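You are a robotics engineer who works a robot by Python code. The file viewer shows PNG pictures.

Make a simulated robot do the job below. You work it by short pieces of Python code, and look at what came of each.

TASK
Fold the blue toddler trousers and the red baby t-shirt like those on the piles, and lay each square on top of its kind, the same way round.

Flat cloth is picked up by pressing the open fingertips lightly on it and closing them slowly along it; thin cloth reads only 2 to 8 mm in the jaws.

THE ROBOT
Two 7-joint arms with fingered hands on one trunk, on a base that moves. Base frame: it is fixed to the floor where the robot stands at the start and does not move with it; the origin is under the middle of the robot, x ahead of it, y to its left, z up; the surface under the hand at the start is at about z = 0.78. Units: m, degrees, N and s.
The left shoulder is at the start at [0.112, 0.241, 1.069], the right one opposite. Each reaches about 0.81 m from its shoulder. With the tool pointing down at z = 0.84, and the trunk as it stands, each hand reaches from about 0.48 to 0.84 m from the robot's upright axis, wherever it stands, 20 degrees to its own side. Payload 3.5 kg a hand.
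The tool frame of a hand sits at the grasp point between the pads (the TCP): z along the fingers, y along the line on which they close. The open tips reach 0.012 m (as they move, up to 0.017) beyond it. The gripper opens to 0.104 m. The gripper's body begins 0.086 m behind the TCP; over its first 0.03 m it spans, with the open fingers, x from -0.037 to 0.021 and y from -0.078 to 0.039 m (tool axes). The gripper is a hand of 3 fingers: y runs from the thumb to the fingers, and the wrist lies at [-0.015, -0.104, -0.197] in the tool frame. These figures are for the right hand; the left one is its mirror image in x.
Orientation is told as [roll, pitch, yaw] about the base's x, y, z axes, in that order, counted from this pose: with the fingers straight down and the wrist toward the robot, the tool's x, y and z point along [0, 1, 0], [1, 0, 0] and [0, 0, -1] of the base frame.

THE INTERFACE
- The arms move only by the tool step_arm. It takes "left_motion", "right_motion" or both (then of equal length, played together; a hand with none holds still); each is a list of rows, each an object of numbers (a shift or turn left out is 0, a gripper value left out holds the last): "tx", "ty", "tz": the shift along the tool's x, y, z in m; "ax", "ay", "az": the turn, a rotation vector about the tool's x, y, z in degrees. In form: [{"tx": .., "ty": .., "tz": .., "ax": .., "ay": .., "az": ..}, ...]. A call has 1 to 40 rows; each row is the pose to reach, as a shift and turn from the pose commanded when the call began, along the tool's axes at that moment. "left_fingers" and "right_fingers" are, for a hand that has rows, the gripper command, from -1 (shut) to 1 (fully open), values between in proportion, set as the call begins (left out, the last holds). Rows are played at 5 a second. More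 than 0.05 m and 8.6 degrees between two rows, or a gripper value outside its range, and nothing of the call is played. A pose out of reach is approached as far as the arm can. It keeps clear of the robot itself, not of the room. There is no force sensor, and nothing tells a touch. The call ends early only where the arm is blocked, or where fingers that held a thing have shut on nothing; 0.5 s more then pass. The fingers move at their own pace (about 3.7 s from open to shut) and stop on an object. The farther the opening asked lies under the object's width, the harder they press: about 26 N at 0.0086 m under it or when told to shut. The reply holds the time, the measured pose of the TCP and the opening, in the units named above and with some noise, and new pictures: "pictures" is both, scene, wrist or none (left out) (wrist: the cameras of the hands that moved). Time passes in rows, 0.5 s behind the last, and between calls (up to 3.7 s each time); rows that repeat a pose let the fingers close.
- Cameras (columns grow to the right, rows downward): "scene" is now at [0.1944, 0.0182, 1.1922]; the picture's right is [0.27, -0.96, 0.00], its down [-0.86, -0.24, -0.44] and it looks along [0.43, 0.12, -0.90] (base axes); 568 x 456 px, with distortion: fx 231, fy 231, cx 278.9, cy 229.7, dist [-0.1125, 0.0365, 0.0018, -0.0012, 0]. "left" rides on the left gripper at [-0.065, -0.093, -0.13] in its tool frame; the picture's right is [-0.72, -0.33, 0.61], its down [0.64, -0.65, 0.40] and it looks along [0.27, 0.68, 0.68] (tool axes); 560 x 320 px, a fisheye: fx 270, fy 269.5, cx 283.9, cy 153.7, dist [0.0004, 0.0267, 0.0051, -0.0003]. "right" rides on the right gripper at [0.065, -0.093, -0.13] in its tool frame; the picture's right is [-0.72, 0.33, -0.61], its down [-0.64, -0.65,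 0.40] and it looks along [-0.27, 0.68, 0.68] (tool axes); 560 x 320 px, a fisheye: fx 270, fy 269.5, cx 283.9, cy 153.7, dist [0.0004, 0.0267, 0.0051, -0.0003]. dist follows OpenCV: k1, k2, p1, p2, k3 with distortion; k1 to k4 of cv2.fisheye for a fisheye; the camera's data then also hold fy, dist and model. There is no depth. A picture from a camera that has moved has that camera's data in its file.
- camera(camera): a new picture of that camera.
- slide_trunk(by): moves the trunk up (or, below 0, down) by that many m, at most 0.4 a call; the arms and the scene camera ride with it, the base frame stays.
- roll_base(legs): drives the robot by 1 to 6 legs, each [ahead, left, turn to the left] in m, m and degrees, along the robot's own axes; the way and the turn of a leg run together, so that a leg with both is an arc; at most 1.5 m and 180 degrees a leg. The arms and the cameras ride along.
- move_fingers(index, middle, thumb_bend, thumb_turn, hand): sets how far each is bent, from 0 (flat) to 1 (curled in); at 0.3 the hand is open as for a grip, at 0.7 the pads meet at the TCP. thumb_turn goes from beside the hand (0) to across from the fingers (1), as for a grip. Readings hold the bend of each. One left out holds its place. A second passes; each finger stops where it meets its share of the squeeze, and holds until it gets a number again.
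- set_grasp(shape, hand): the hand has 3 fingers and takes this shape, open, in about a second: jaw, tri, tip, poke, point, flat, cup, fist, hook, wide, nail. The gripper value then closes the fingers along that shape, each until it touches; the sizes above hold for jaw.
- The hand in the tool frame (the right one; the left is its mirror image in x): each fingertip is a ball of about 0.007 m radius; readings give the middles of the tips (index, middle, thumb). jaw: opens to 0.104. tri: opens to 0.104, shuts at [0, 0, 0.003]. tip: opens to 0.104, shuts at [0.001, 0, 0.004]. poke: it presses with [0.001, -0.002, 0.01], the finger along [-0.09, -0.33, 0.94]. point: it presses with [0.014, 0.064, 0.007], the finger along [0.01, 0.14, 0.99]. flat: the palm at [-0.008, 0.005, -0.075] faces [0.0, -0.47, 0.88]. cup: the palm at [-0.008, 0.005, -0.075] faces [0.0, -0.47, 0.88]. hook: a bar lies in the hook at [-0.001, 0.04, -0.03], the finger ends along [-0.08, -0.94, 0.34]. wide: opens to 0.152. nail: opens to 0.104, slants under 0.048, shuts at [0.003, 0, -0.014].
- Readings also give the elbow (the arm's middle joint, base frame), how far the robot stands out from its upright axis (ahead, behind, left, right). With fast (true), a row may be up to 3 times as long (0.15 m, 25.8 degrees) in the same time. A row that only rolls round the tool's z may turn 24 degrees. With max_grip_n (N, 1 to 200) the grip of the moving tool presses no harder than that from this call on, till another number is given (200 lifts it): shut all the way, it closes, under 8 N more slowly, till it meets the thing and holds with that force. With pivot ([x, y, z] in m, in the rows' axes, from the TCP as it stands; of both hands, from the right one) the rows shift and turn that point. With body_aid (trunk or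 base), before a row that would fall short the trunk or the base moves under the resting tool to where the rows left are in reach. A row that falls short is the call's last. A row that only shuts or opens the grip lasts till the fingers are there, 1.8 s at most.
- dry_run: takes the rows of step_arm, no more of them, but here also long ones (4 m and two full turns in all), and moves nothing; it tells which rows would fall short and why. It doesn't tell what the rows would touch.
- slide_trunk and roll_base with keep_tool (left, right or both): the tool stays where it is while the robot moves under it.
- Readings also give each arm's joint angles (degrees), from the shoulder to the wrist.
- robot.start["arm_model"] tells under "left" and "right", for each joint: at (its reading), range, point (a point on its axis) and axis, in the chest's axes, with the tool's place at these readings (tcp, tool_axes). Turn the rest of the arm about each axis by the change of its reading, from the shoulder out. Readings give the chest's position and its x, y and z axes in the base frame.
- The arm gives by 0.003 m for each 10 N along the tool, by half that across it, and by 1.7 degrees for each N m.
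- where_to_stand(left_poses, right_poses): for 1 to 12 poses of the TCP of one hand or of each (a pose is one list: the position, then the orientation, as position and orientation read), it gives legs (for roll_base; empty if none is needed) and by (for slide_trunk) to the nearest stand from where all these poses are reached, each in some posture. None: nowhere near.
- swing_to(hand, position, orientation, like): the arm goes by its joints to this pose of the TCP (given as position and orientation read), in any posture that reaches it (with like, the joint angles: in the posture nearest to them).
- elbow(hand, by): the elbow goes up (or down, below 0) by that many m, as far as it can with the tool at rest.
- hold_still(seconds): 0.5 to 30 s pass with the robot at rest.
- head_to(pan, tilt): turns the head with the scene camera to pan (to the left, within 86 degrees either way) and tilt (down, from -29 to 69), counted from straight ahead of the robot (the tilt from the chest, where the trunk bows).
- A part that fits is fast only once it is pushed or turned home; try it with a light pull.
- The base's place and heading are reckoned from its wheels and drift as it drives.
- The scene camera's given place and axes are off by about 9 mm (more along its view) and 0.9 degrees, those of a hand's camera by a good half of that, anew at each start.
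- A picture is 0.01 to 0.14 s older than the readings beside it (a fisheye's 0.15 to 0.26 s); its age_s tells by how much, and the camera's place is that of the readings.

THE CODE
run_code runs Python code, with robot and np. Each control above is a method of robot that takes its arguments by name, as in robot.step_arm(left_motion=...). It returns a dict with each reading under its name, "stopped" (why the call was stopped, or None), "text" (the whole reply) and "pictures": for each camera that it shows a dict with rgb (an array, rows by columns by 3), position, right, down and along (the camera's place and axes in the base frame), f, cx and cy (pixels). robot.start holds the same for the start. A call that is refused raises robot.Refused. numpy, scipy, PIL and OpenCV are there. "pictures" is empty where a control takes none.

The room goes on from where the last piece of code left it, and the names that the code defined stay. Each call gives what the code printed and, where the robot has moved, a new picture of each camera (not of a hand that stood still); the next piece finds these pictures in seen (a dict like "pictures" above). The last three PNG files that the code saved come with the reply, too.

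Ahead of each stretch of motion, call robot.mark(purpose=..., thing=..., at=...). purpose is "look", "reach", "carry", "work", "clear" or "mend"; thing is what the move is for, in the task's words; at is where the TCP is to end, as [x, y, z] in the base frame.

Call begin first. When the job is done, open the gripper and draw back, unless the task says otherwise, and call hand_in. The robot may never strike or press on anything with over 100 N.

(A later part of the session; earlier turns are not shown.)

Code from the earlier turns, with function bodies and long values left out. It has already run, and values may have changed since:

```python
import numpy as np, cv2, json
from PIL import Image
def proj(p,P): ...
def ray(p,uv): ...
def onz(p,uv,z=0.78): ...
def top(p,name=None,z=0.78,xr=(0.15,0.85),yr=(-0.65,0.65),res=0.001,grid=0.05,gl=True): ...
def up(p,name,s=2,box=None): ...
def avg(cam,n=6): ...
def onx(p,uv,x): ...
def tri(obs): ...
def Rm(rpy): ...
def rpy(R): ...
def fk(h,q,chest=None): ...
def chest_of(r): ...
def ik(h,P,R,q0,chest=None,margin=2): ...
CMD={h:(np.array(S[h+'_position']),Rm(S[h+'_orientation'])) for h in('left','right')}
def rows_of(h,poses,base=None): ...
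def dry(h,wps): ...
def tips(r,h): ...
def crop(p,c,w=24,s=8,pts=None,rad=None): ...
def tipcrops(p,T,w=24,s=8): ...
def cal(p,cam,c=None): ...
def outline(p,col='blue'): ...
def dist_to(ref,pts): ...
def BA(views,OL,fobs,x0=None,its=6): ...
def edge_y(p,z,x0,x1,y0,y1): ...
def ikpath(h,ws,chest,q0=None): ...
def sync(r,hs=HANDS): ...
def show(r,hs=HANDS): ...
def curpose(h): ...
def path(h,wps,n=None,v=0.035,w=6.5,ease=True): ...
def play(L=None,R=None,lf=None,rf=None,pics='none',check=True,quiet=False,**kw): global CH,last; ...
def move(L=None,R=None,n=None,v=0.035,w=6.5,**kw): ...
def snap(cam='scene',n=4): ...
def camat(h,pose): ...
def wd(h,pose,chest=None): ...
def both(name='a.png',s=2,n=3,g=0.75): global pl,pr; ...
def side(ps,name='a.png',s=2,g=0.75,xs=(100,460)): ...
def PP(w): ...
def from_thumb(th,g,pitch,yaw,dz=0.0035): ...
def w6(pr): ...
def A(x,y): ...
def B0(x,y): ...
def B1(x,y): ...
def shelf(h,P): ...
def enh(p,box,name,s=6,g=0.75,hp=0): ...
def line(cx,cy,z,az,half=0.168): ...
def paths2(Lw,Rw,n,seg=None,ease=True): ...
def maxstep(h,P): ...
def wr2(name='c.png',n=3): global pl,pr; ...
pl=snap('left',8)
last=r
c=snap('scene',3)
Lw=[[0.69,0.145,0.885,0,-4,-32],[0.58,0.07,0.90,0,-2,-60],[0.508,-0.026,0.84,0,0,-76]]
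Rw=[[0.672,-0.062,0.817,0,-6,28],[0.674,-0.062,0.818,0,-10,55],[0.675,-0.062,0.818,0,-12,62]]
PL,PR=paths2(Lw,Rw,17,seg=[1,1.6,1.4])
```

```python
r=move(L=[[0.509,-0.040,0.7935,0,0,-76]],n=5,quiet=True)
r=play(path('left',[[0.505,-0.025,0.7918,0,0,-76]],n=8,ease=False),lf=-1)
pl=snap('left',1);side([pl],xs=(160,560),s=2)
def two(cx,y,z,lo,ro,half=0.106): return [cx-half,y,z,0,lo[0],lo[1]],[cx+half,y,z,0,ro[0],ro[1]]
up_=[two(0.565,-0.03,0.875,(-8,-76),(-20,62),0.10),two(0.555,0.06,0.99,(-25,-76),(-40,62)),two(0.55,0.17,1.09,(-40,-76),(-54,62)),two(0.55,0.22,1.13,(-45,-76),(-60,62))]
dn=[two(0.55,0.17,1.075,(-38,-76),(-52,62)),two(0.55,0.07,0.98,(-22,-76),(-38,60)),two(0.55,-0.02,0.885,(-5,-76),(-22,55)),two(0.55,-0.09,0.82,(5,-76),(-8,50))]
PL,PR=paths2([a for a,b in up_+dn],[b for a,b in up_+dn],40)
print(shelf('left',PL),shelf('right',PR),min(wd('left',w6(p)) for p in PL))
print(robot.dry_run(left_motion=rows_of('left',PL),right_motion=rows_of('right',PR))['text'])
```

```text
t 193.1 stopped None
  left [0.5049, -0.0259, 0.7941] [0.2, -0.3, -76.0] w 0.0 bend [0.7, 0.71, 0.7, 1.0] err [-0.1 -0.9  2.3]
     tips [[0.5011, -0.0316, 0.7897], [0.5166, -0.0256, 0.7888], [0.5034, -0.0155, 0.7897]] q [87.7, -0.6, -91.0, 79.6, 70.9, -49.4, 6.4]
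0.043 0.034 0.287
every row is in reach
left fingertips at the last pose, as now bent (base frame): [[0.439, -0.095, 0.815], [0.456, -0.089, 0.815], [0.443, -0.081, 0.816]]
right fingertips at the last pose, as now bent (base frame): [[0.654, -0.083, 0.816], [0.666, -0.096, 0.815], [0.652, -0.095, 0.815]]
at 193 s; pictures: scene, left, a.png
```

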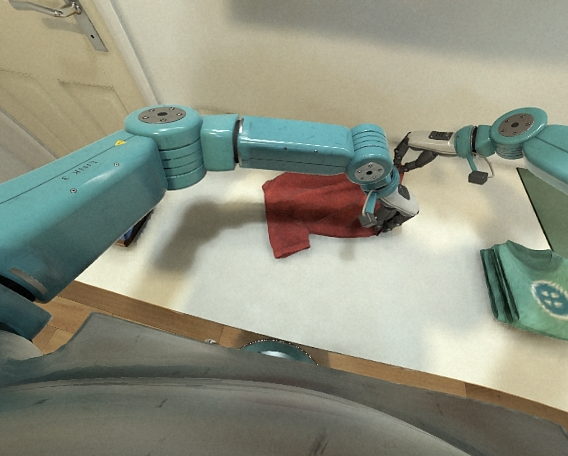

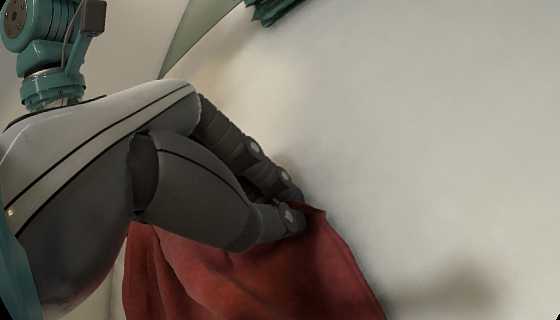

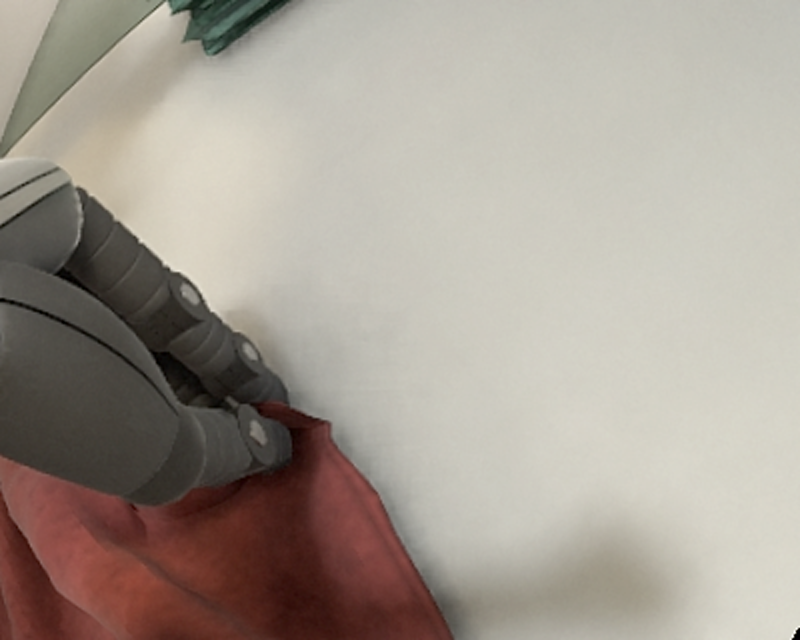

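```python
robot.mark(purpose='mend',thing='red baby t-shirt, hang it by the hem to free the shoulder',at=[0.444,0.22,1.135])
up_[-1]=two(0.55,0.22,1.138,(-45,-76),(-60,62))
PL,PR=paths2([a for a,b in up_],[b for a,b in up_],22);print(maxstep('left',PL),maxstep('right',PR),shelf('right',PR))
r=play(PL,PR)
c=snap('scene',1);up(c,'a.png',2);wr2('c.png',1)
```

```text
(np.float64(0.036), np.float64(3.9)) (np.float64(0.034), np.float64(4.8)) 0.025
t 198.3 stopped None
  left [0.4445, 0.2197, 1.1382] [0.2, -45.0, -76.0] w 0.0 bend [0.7, 0.71, 0.7, 1.0] err [ 0.5 -0.3  0.2]
     tips [[0.4384, 0.2137, 1.1367], [0.4571, 0.2196, 1.1362], [0.4454, 0.2247, 1.129]] q [86.4, 63.8, -45.2, 129.7, 119.8, -36.5, -14.3]
  right [0.657, 0.2205, 1.1379] [0.1, -59.9, 62.0] w 0.0 bend [0.71, 0.71, 0.7, 1.0] err [ 1.   0.5 -0.1]
     tips [[0.6547, 0.2276, 1.1391], [0.67, 0.2188, 1.1342], [0.657, 0.2207, 1.1297]] q [106.8, 27.8, -85.3, 89.9, 124.0, 0.6, -30.8]
at 201 s; pictures: scene, right, left, a.png, c.png
```

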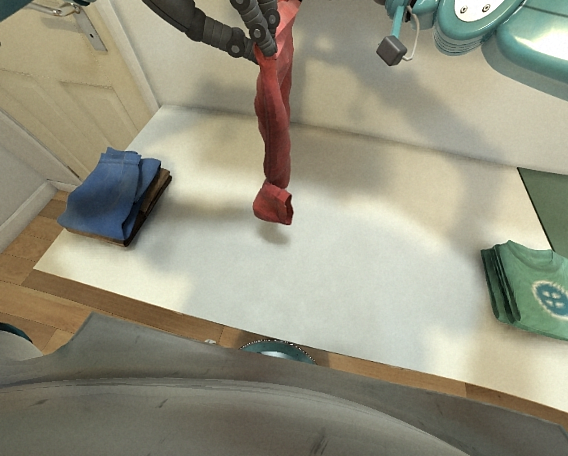

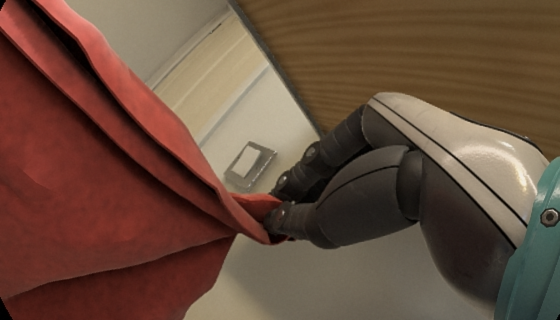

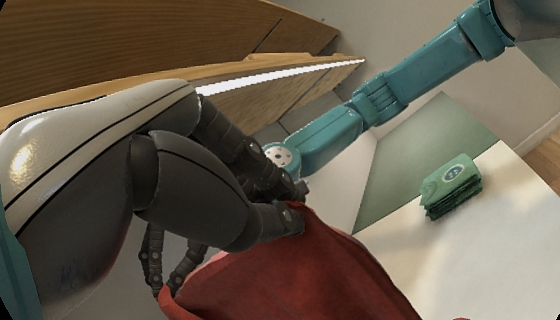

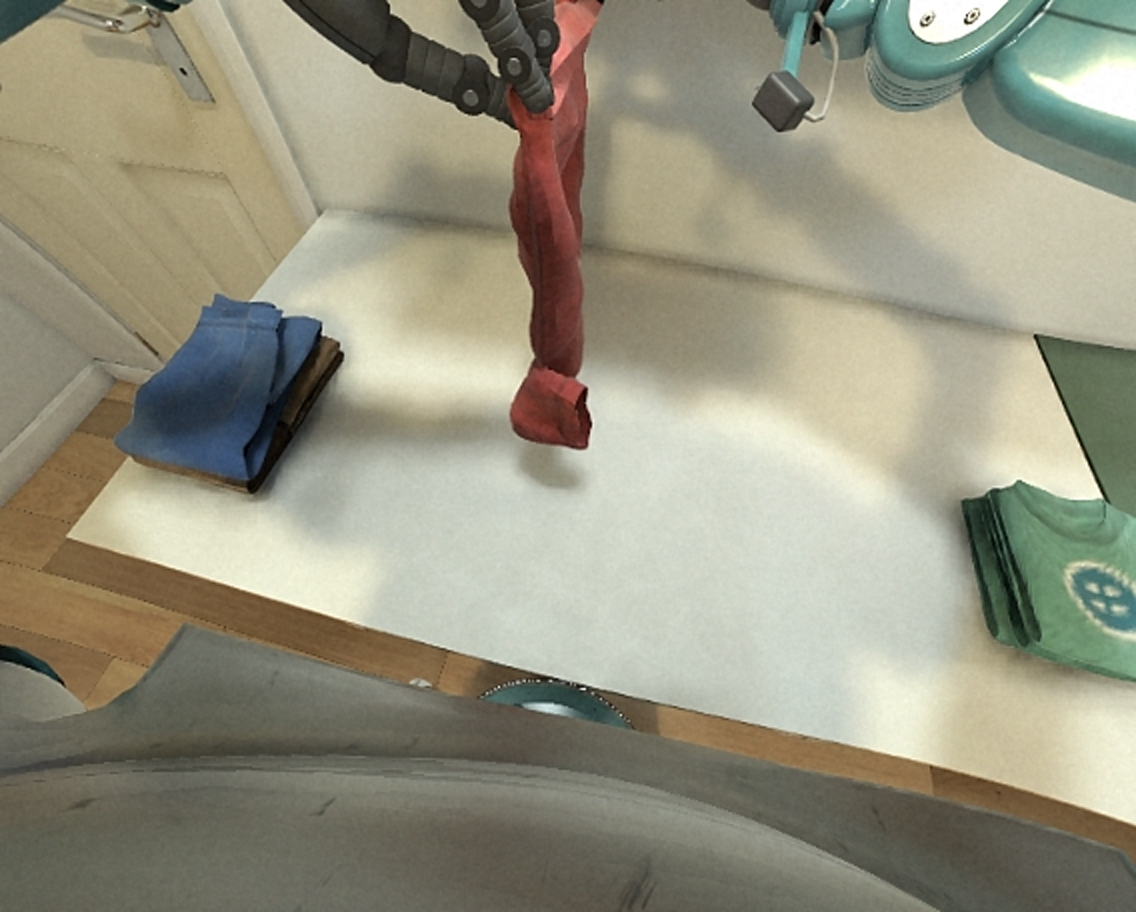

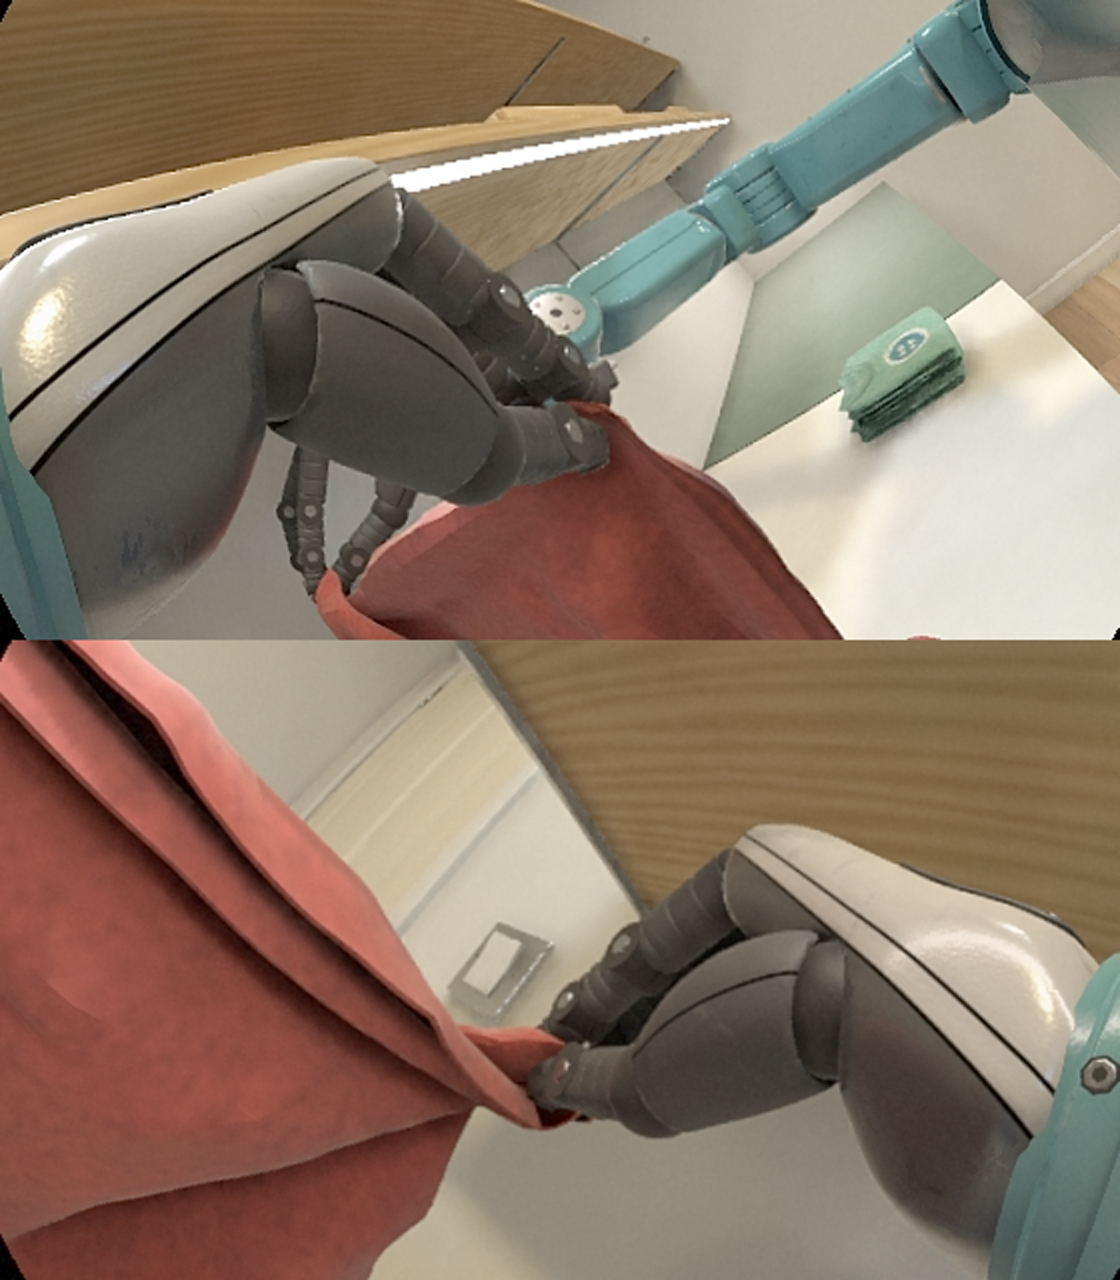

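```python
robot.mark(purpose='mend',thing='red baby t-shirt, lay it out flat again',at=[0.44,-0.11,0.815])
dn=[two(0.55,0.165,1.09,(-38,-76),(-50,58),0.109),two(0.55,0.06,0.99,(-24,-76),(-34,48),0.111),two(0.55,-0.035,0.888,(-10,-76),(-18,34),0.111),two(0.55,-0.11,0.815,(0,-76),(-5,22),0.111)]
PL,PR=paths2([a for a,b in dn],[b for a,b in dn],26);print(maxstep('left',PL),maxstep('right',PR),shelf('right',PR))
r=play(PL,PR)
c=snap('scene',2);up(c,'a.png',2);wr2('c.png',1)
top(c,'b.png',z=0.788,xr=(0.30,0.80),yr=(-0.2,0.30),res=0.0005)
```

```text
(np.float64(0.028), np.float64(2.8)) (np.float64(0.028), np.float64(4.2)) 0.028
right hand would fall short: row 18, 19, 20, 21, 22, 23, 24, 25, 26 (row 18: joint 3, 5 at its end (1 is at the shoulder); short by 0.022 m and 4.0 degrees; another posture of the arm reaches the last pose; with body_aid the robot looks for a place from which the rows are in reach)
left fingertips at the last pose, as now bent (base frame): [[0.433, -0.114, 0.811], [0.451, -0.109, 0.811], [0.439, -0.101, 0.812]]
right fingertips at the last pose, as now bent (base frame): [[0.662, -0.103, 0.811], [0.666, -0.121, 0.81], [0.655, -0.112, 0.81]]
Traceback (most recent call last):
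  File "code79", line 5, in <module>
    r=play(PL,PR)
  File "code13", line 33, in play
    if 'fall short' in t: print(t);raise RuntimeError('dry run short')
                                   ^^^^^^^^^^^^^^^^^^^^^^^^^^^^^^^^^^^
RuntimeError: dry run short
at 201 s; pictures: scene
```

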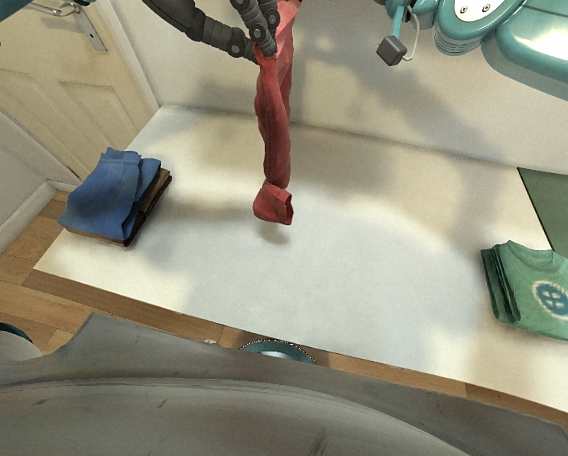

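```python
cands=[[(-45,64),(-28,60),(-14,44),(-4,24)],[(-48,66),(-32,64),(-16,48),(-4,26)],[(-42,62),(-24,56),(-10,40),(-2,22)],[(-52,62),(-38,60),(-22,55),(-8,40)]]
for cd in cands:
    dn=[two(0.55,0.175,1.095,(-38,-76),cd[0],0.109),two(0.55,0.065,0.993,(-24,-76),cd[1],0.111),two(0.55,-0.035,0.888,(-10,-76),cd[2],0.111),two(0.55,-0.11,0.815,(0,-76),cd[3],0.111)]
    PL,PR=paths2([a for a,b in dn],[b for a,b in dn],26)
    t=robot.dry_run(left_motion=rows_of('left',PL),right_motion=rows_of('right',PR))['text']
    print(cd,shelf('right',PR),t.split('\n')[0][:150])
    if 'short' not in t and shelf('right',PR)>0.015: break
else: raise SystemExit
r=play(PL,PR)
c=snap('scene',2);up(c,'a.png',2);wr2('c.png',1)
top(c,'b.png',z=0.788,xr=(0.30,0.80),yr=(-0.2,0.30),res=0.0005)
```

```text
[(-45, 64), (-28, 60), (-14, 44), (-4, 24)] 0.027 every row is in reach
t 206.4 stopped None
  left [0.4389, -0.1103, 0.8151] [-0.2, 0.1, -75.8] w 0.0 bend [0.7, 0.71, 0.7, 1.0] err [-0.1 -0.3  0.1]
     tips [[0.4335, -0.1137, 0.8106], [0.4509, -0.1081, 0.8114], [0.4385, -0.1003, 0.8119]] q [89.3, -15.5, -91.9, 75.3, 65.3, -53.1, 19.4]
  right [0.6612, -0.1093, 0.8149] [0.0, -4.2, 24.1] w 0.0 bend [0.7, 0.71, 0.7, 1.0] err [ 0.2  0.7 -0.1]
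     tips [[0.6626, -0.1029, 0.8113], [0.6673, -0.1196, 0.8107], [0.6551, -0.1119, 0.8101]] q [113.3, 49.3, -122.4, 92.5, 72.8, -27.0, 33.0]
at 207 s; pictures: scene, right, left, a.png, c.png, b.png
```

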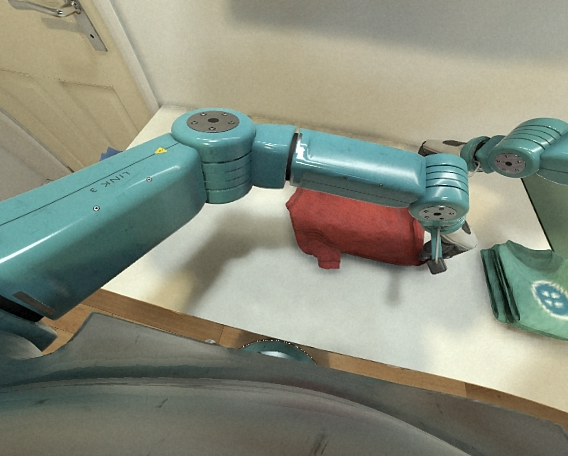

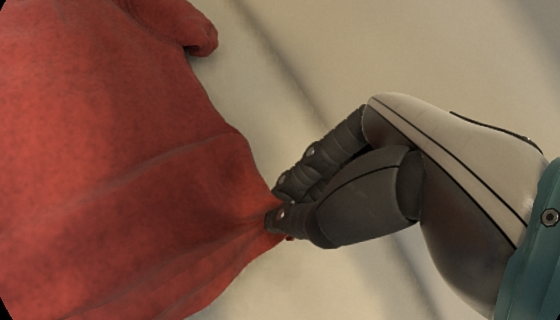

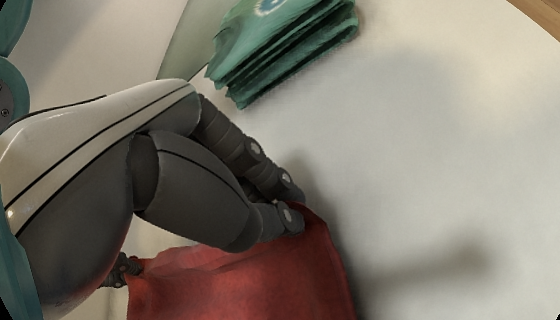

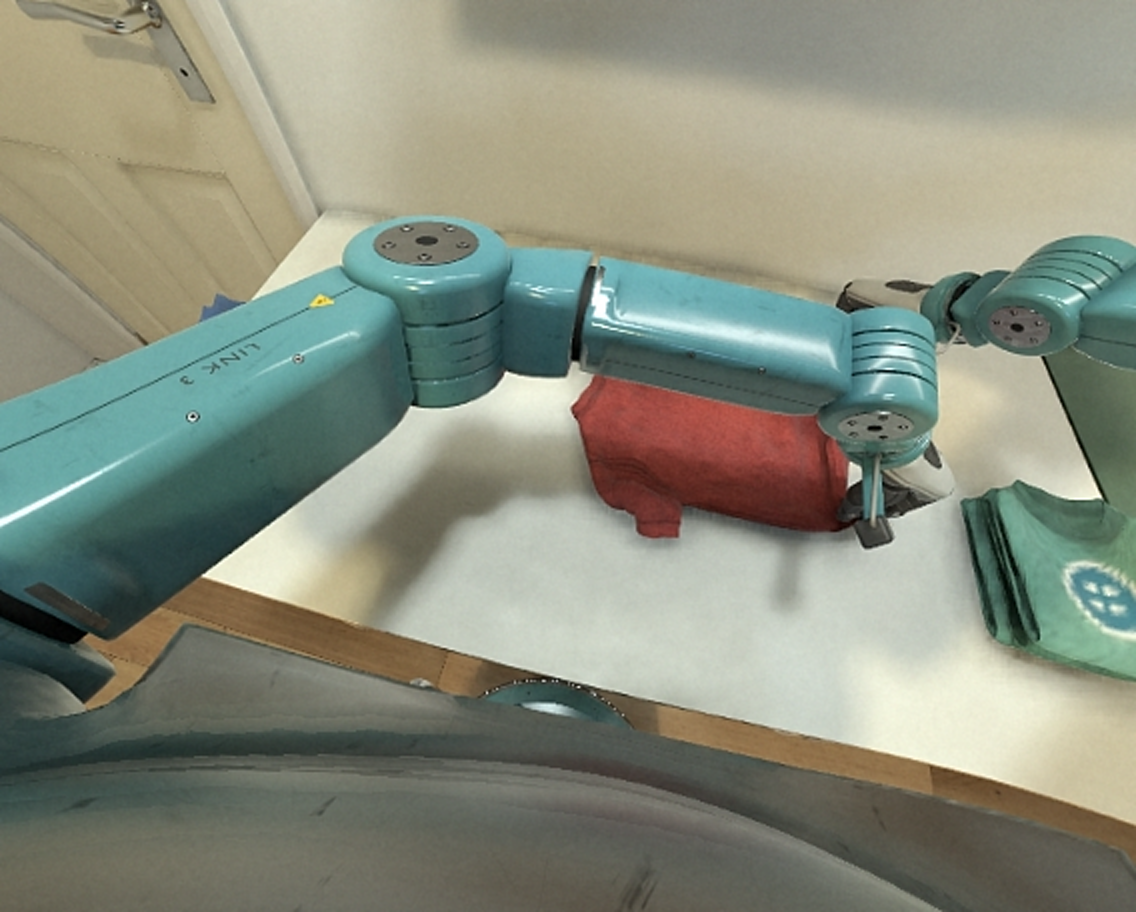

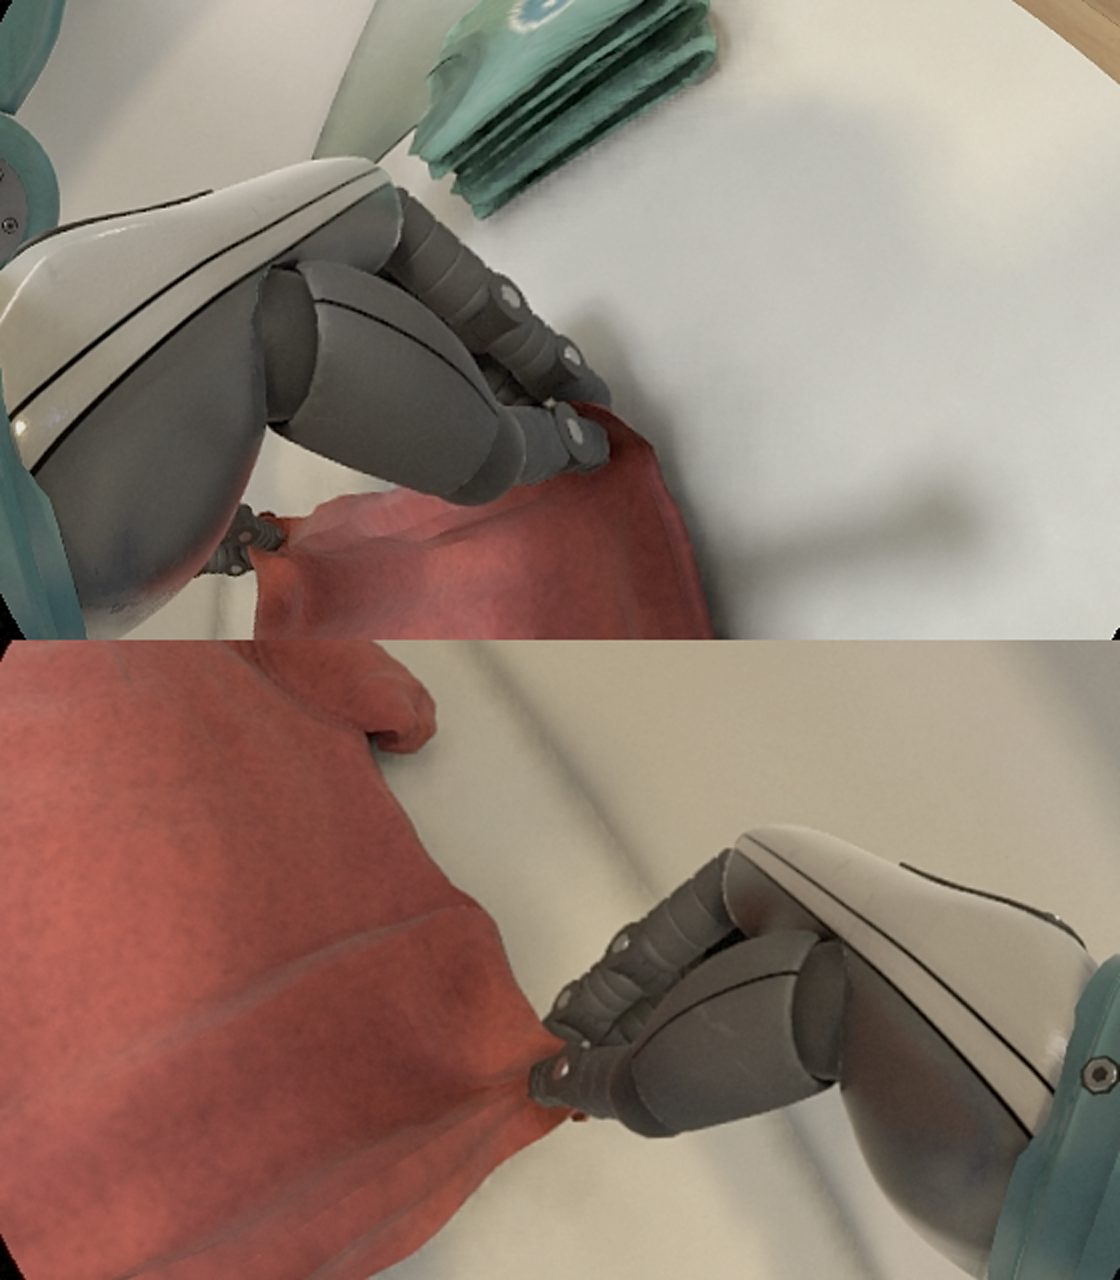

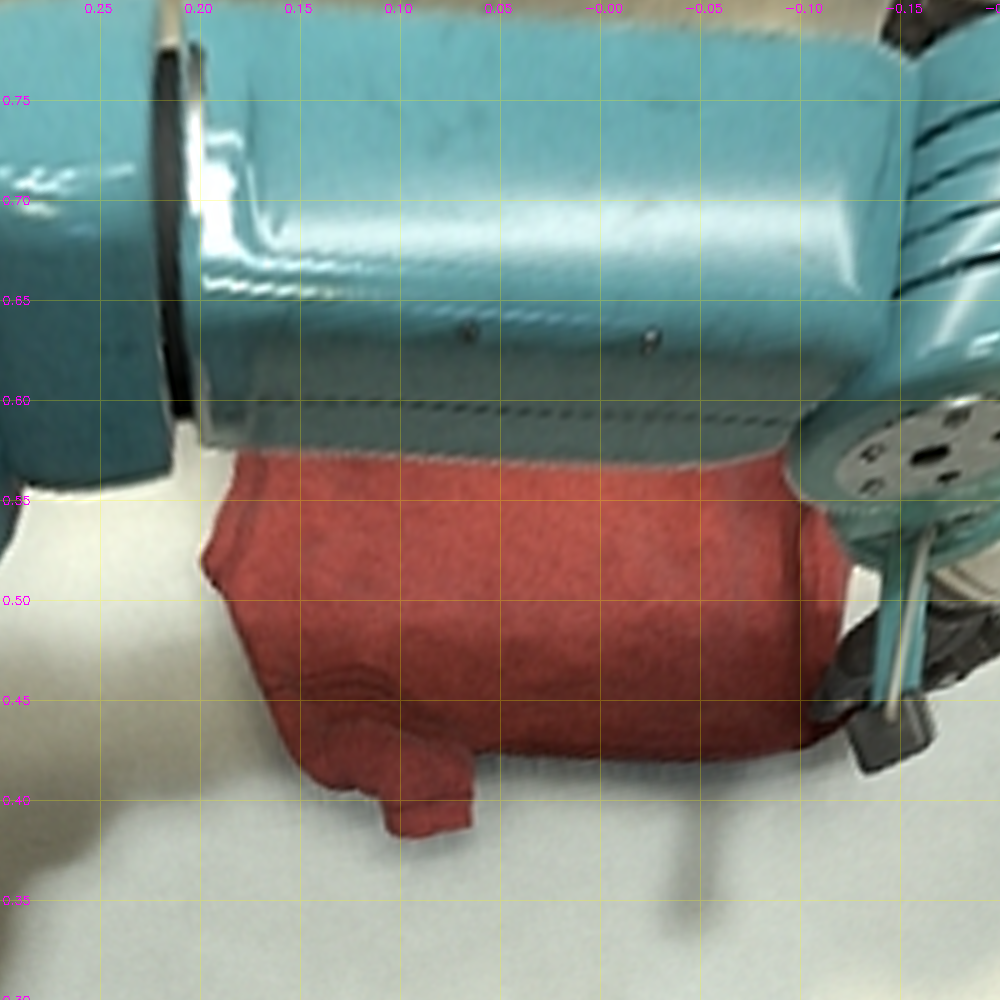

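```python
robot.mark(purpose='reach',thing='far sleeve of the red baby t-shirt',at=[0.62,0.19,0.90])
r=move(L=[[0.438,-0.125,0.803,0,0,-76]],R=[[0.661,-0.110,0.802,0,-3,18]],n=6,lf=-0.3,quiet=True)
r=move(L=[[0.44,-0.125,0.85,0,0,-74],[0.52,0.06,0.91,0,0,-50],[0.60,0.24,0.91,0,8,-25]])
c=snap('scene',6);top(c,'a.png',z=0.788,xr=(0.32,0.78),yr=(-0.2,0.30),res=0.0005);wr2('c.png',4)
```

```text
t 213.0 stopped None
  left [0.5999, 0.2389, 0.91] [0.0, 8.0, -25.0] w 0.0378 bend [0.56, 0.56, 0.55, 1.0] err [-0.1 -1.1  0. ]
     tips [[0.6196, 0.2224, 0.9025], [0.6272, 0.239, 0.9037], [0.5761, 0.2495, 0.9106]] q [101.4, 33.9, -83.1, 99.9, 70.3, -74.3, 42.6]
at 213 s; pictures: scene, right, left, a.png, c.png
```

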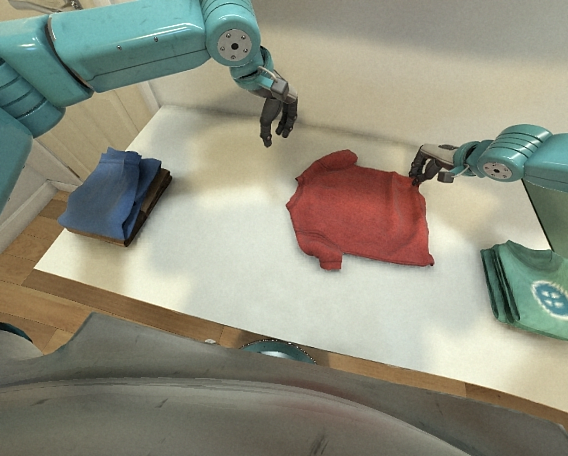

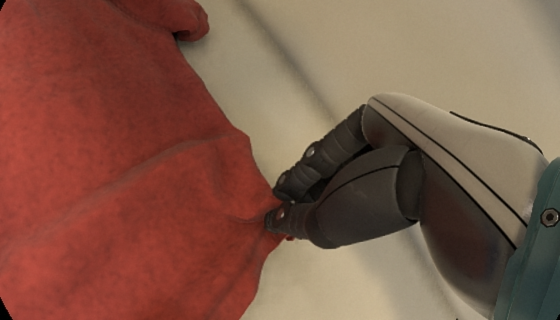

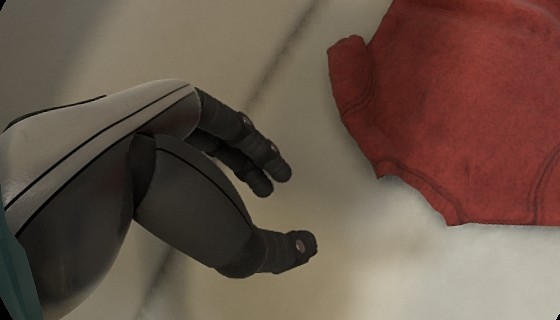

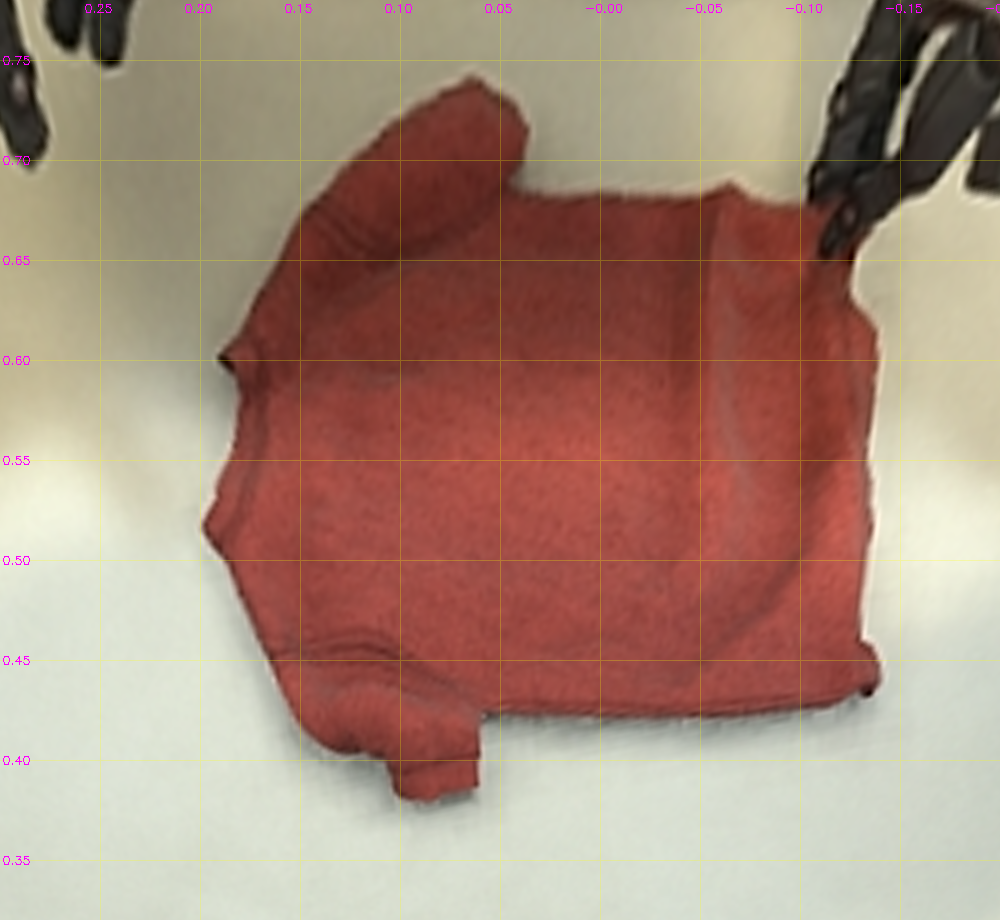

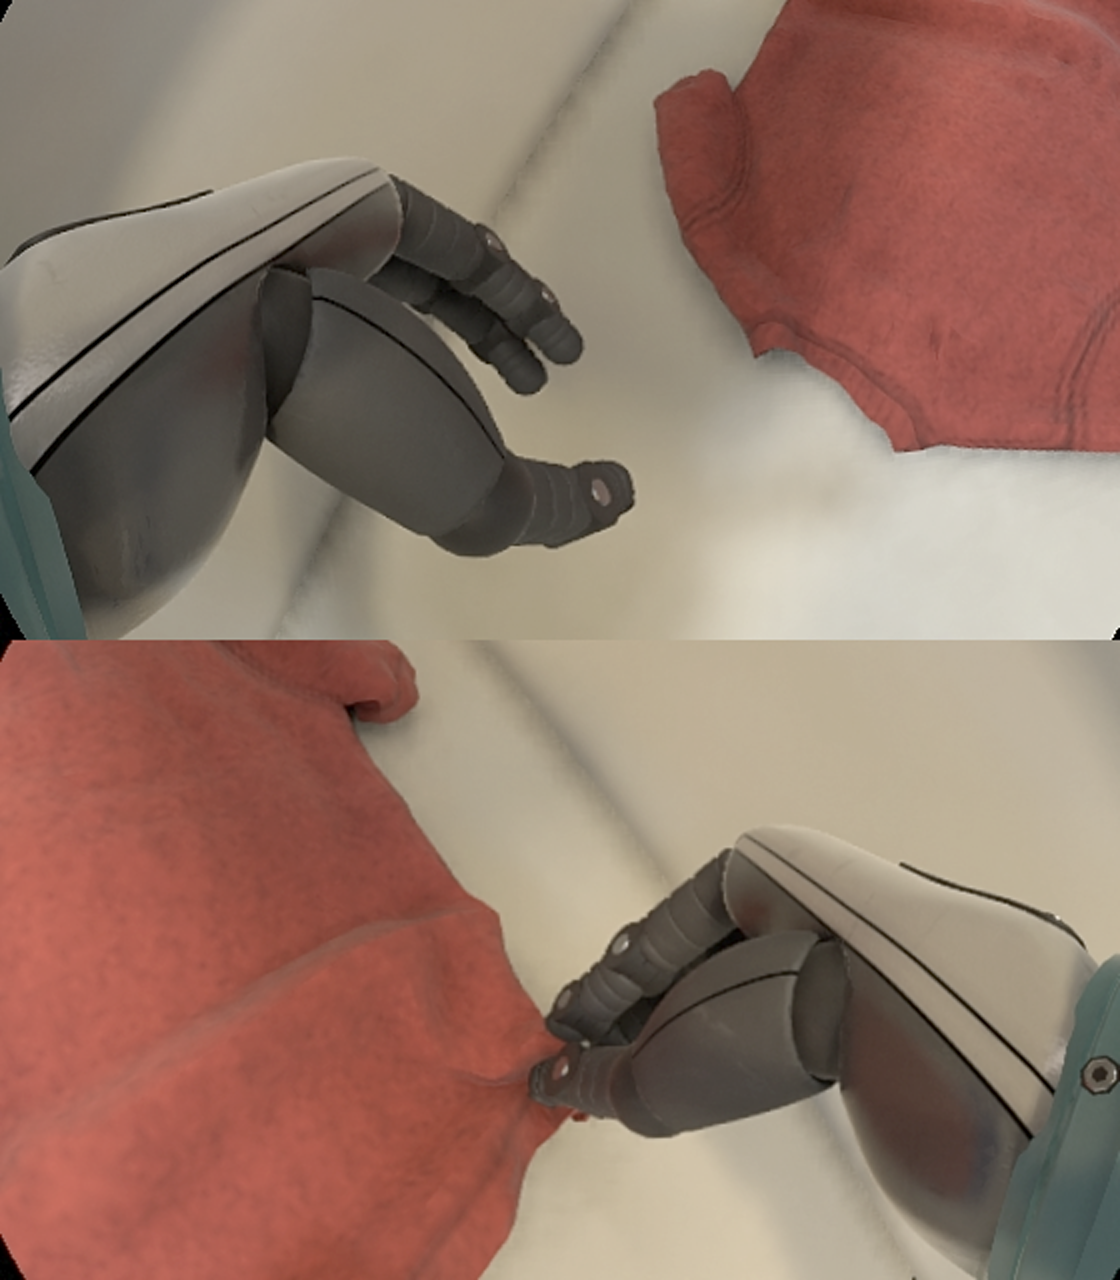

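```python
robot.mark(purpose='reach',thing='far sleeve of the red baby t-shirt',at=[0.70,0.108,0.795])
r=move(L=[[0.675,0.135,0.865,0,2,-10],[0.702,0.108,0.822,0,0,-4]],R=[[0.661,-0.117,0.800,0,-2,8]],lf=-0.2)
pl=snap('left',4);side([pl],xs=(160,520),s=3)
top(pl,'b.png',z=0.795,xr=(0.58,0.76),yr=(0.0,0.2),res=0.0003,grid=0.02)
```

```text
t 215.2 stopped None
  left [0.7021, 0.1066, 0.8213] [0.1, -0.2, -4.0] w 0.0416 bend [0.54, 0.54, 0.54, 1.0] err [ 0.1 -1.4 -0.7]
     tips [[0.7291, 0.0989, 0.8183], [0.7303, 0.116, 0.8185], [0.6747, 0.1084, 0.8181]] q [93.5, -0.5, -89.5, 57.7, 48.7, -65.6, 63.1]
  right [0.6609, -0.1168, 0.7999] [0.0, -1.7, 8.0] w 0.0 bend [0.7, 0.71, 0.7, 1.0] err [-0.1  0.2 -0.1]
     tips [[0.664, -0.1104, 0.7963], [0.663, -0.1295, 0.7953], [0.6543, -0.1173, 0.7965]] q [109.3, 48.0, -118.3, 94.4, 56.3, -39.3, 59.9]
at 215 s; pictures: scene, right, left, a.png, b.png
```

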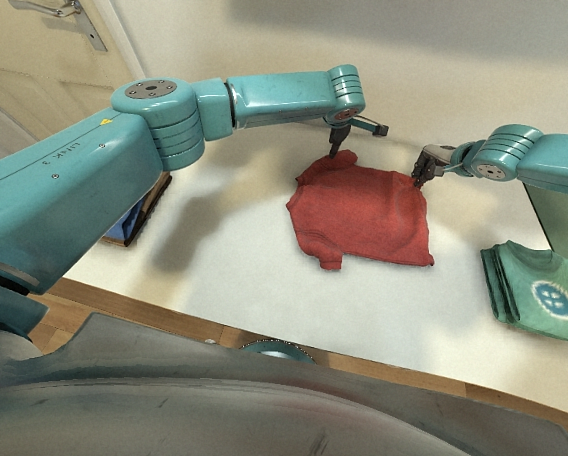

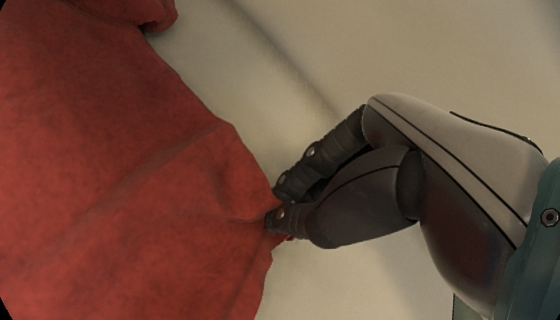

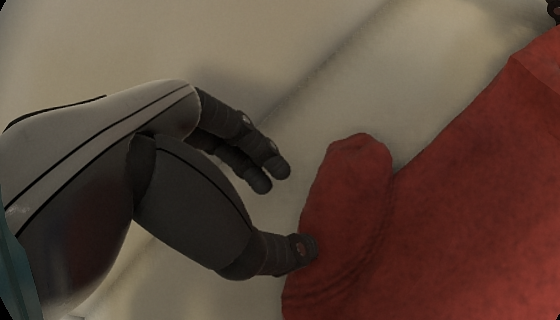

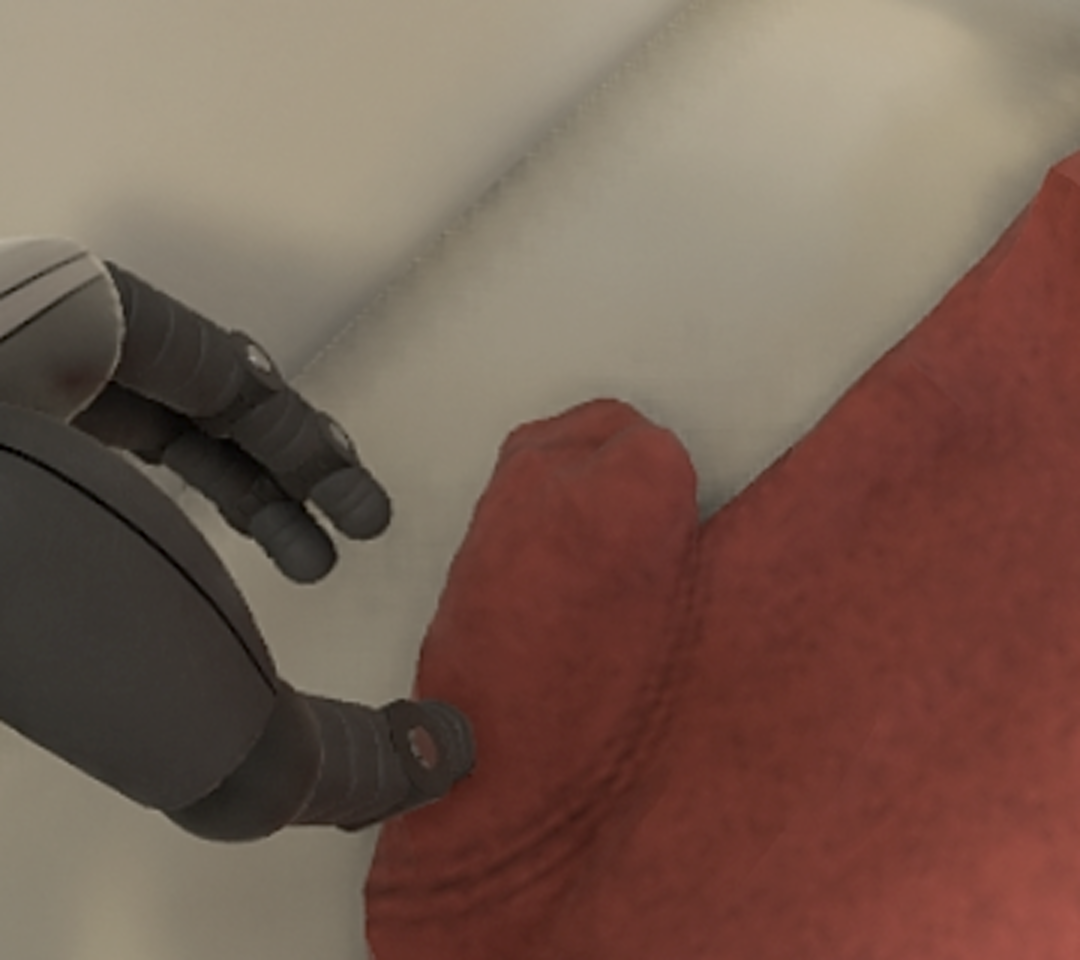

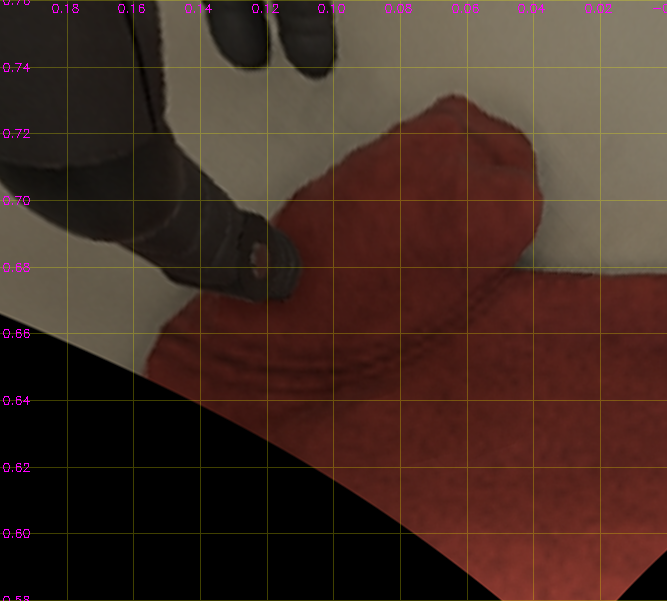

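```python
print(w6(CMD['left']), w6(CMD['right']))
ps=snap('scene',4)
top(ps,'top.png',z=0.785,xr=(0.25,0.8),yr=(-0.45,0.3))
```

```text
[np.float64(0.702), np.float64(0.108), np.float64(0.822), np.float64(0.0), np.float64(0.0), np.float64(-4.0)] [np.float64(0.661), np.float64(-0.117), np.float64(0.8), np.float64(0.0), np.float64(-2.0000000000000027), np.float64(8.0)]
at 215 s; pictures: top.png
```

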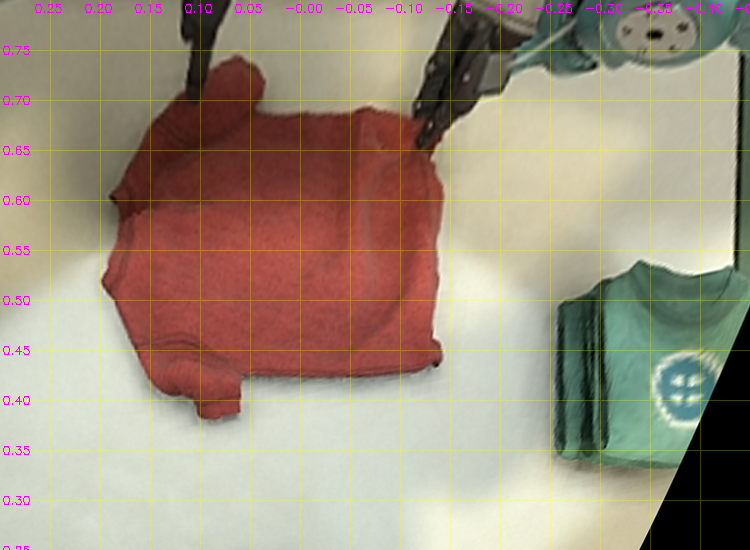

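```python
Image.fromarray(cv2.resize(ps['rgb'],None,fx=2,fy=2,interpolation=cv2.INTER_CUBIC)).save('s.png')
wr2()
top(pl,'tl.png',z=0.786,xr=(0.5,0.8),yr=(-0.05,0.25),res=0.0004,grid=0.02)
print(tips(last,'left'),tips(last,'right'))
```

```text
[[0.72913946 0.09890049 0.81828589]
 [0.73033147 0.11595851 0.81851574]
 [0.67467135 0.10842318 0.81810386]] [[ 0.66404792 -0.11039961  0.79631733]
 [ 0.66302844 -0.12952764  0.79530796]
 [ 0.65430646 -0.11732273  0.79650264]]
at 215 s; pictures: s.png, c.png, tl.png
```

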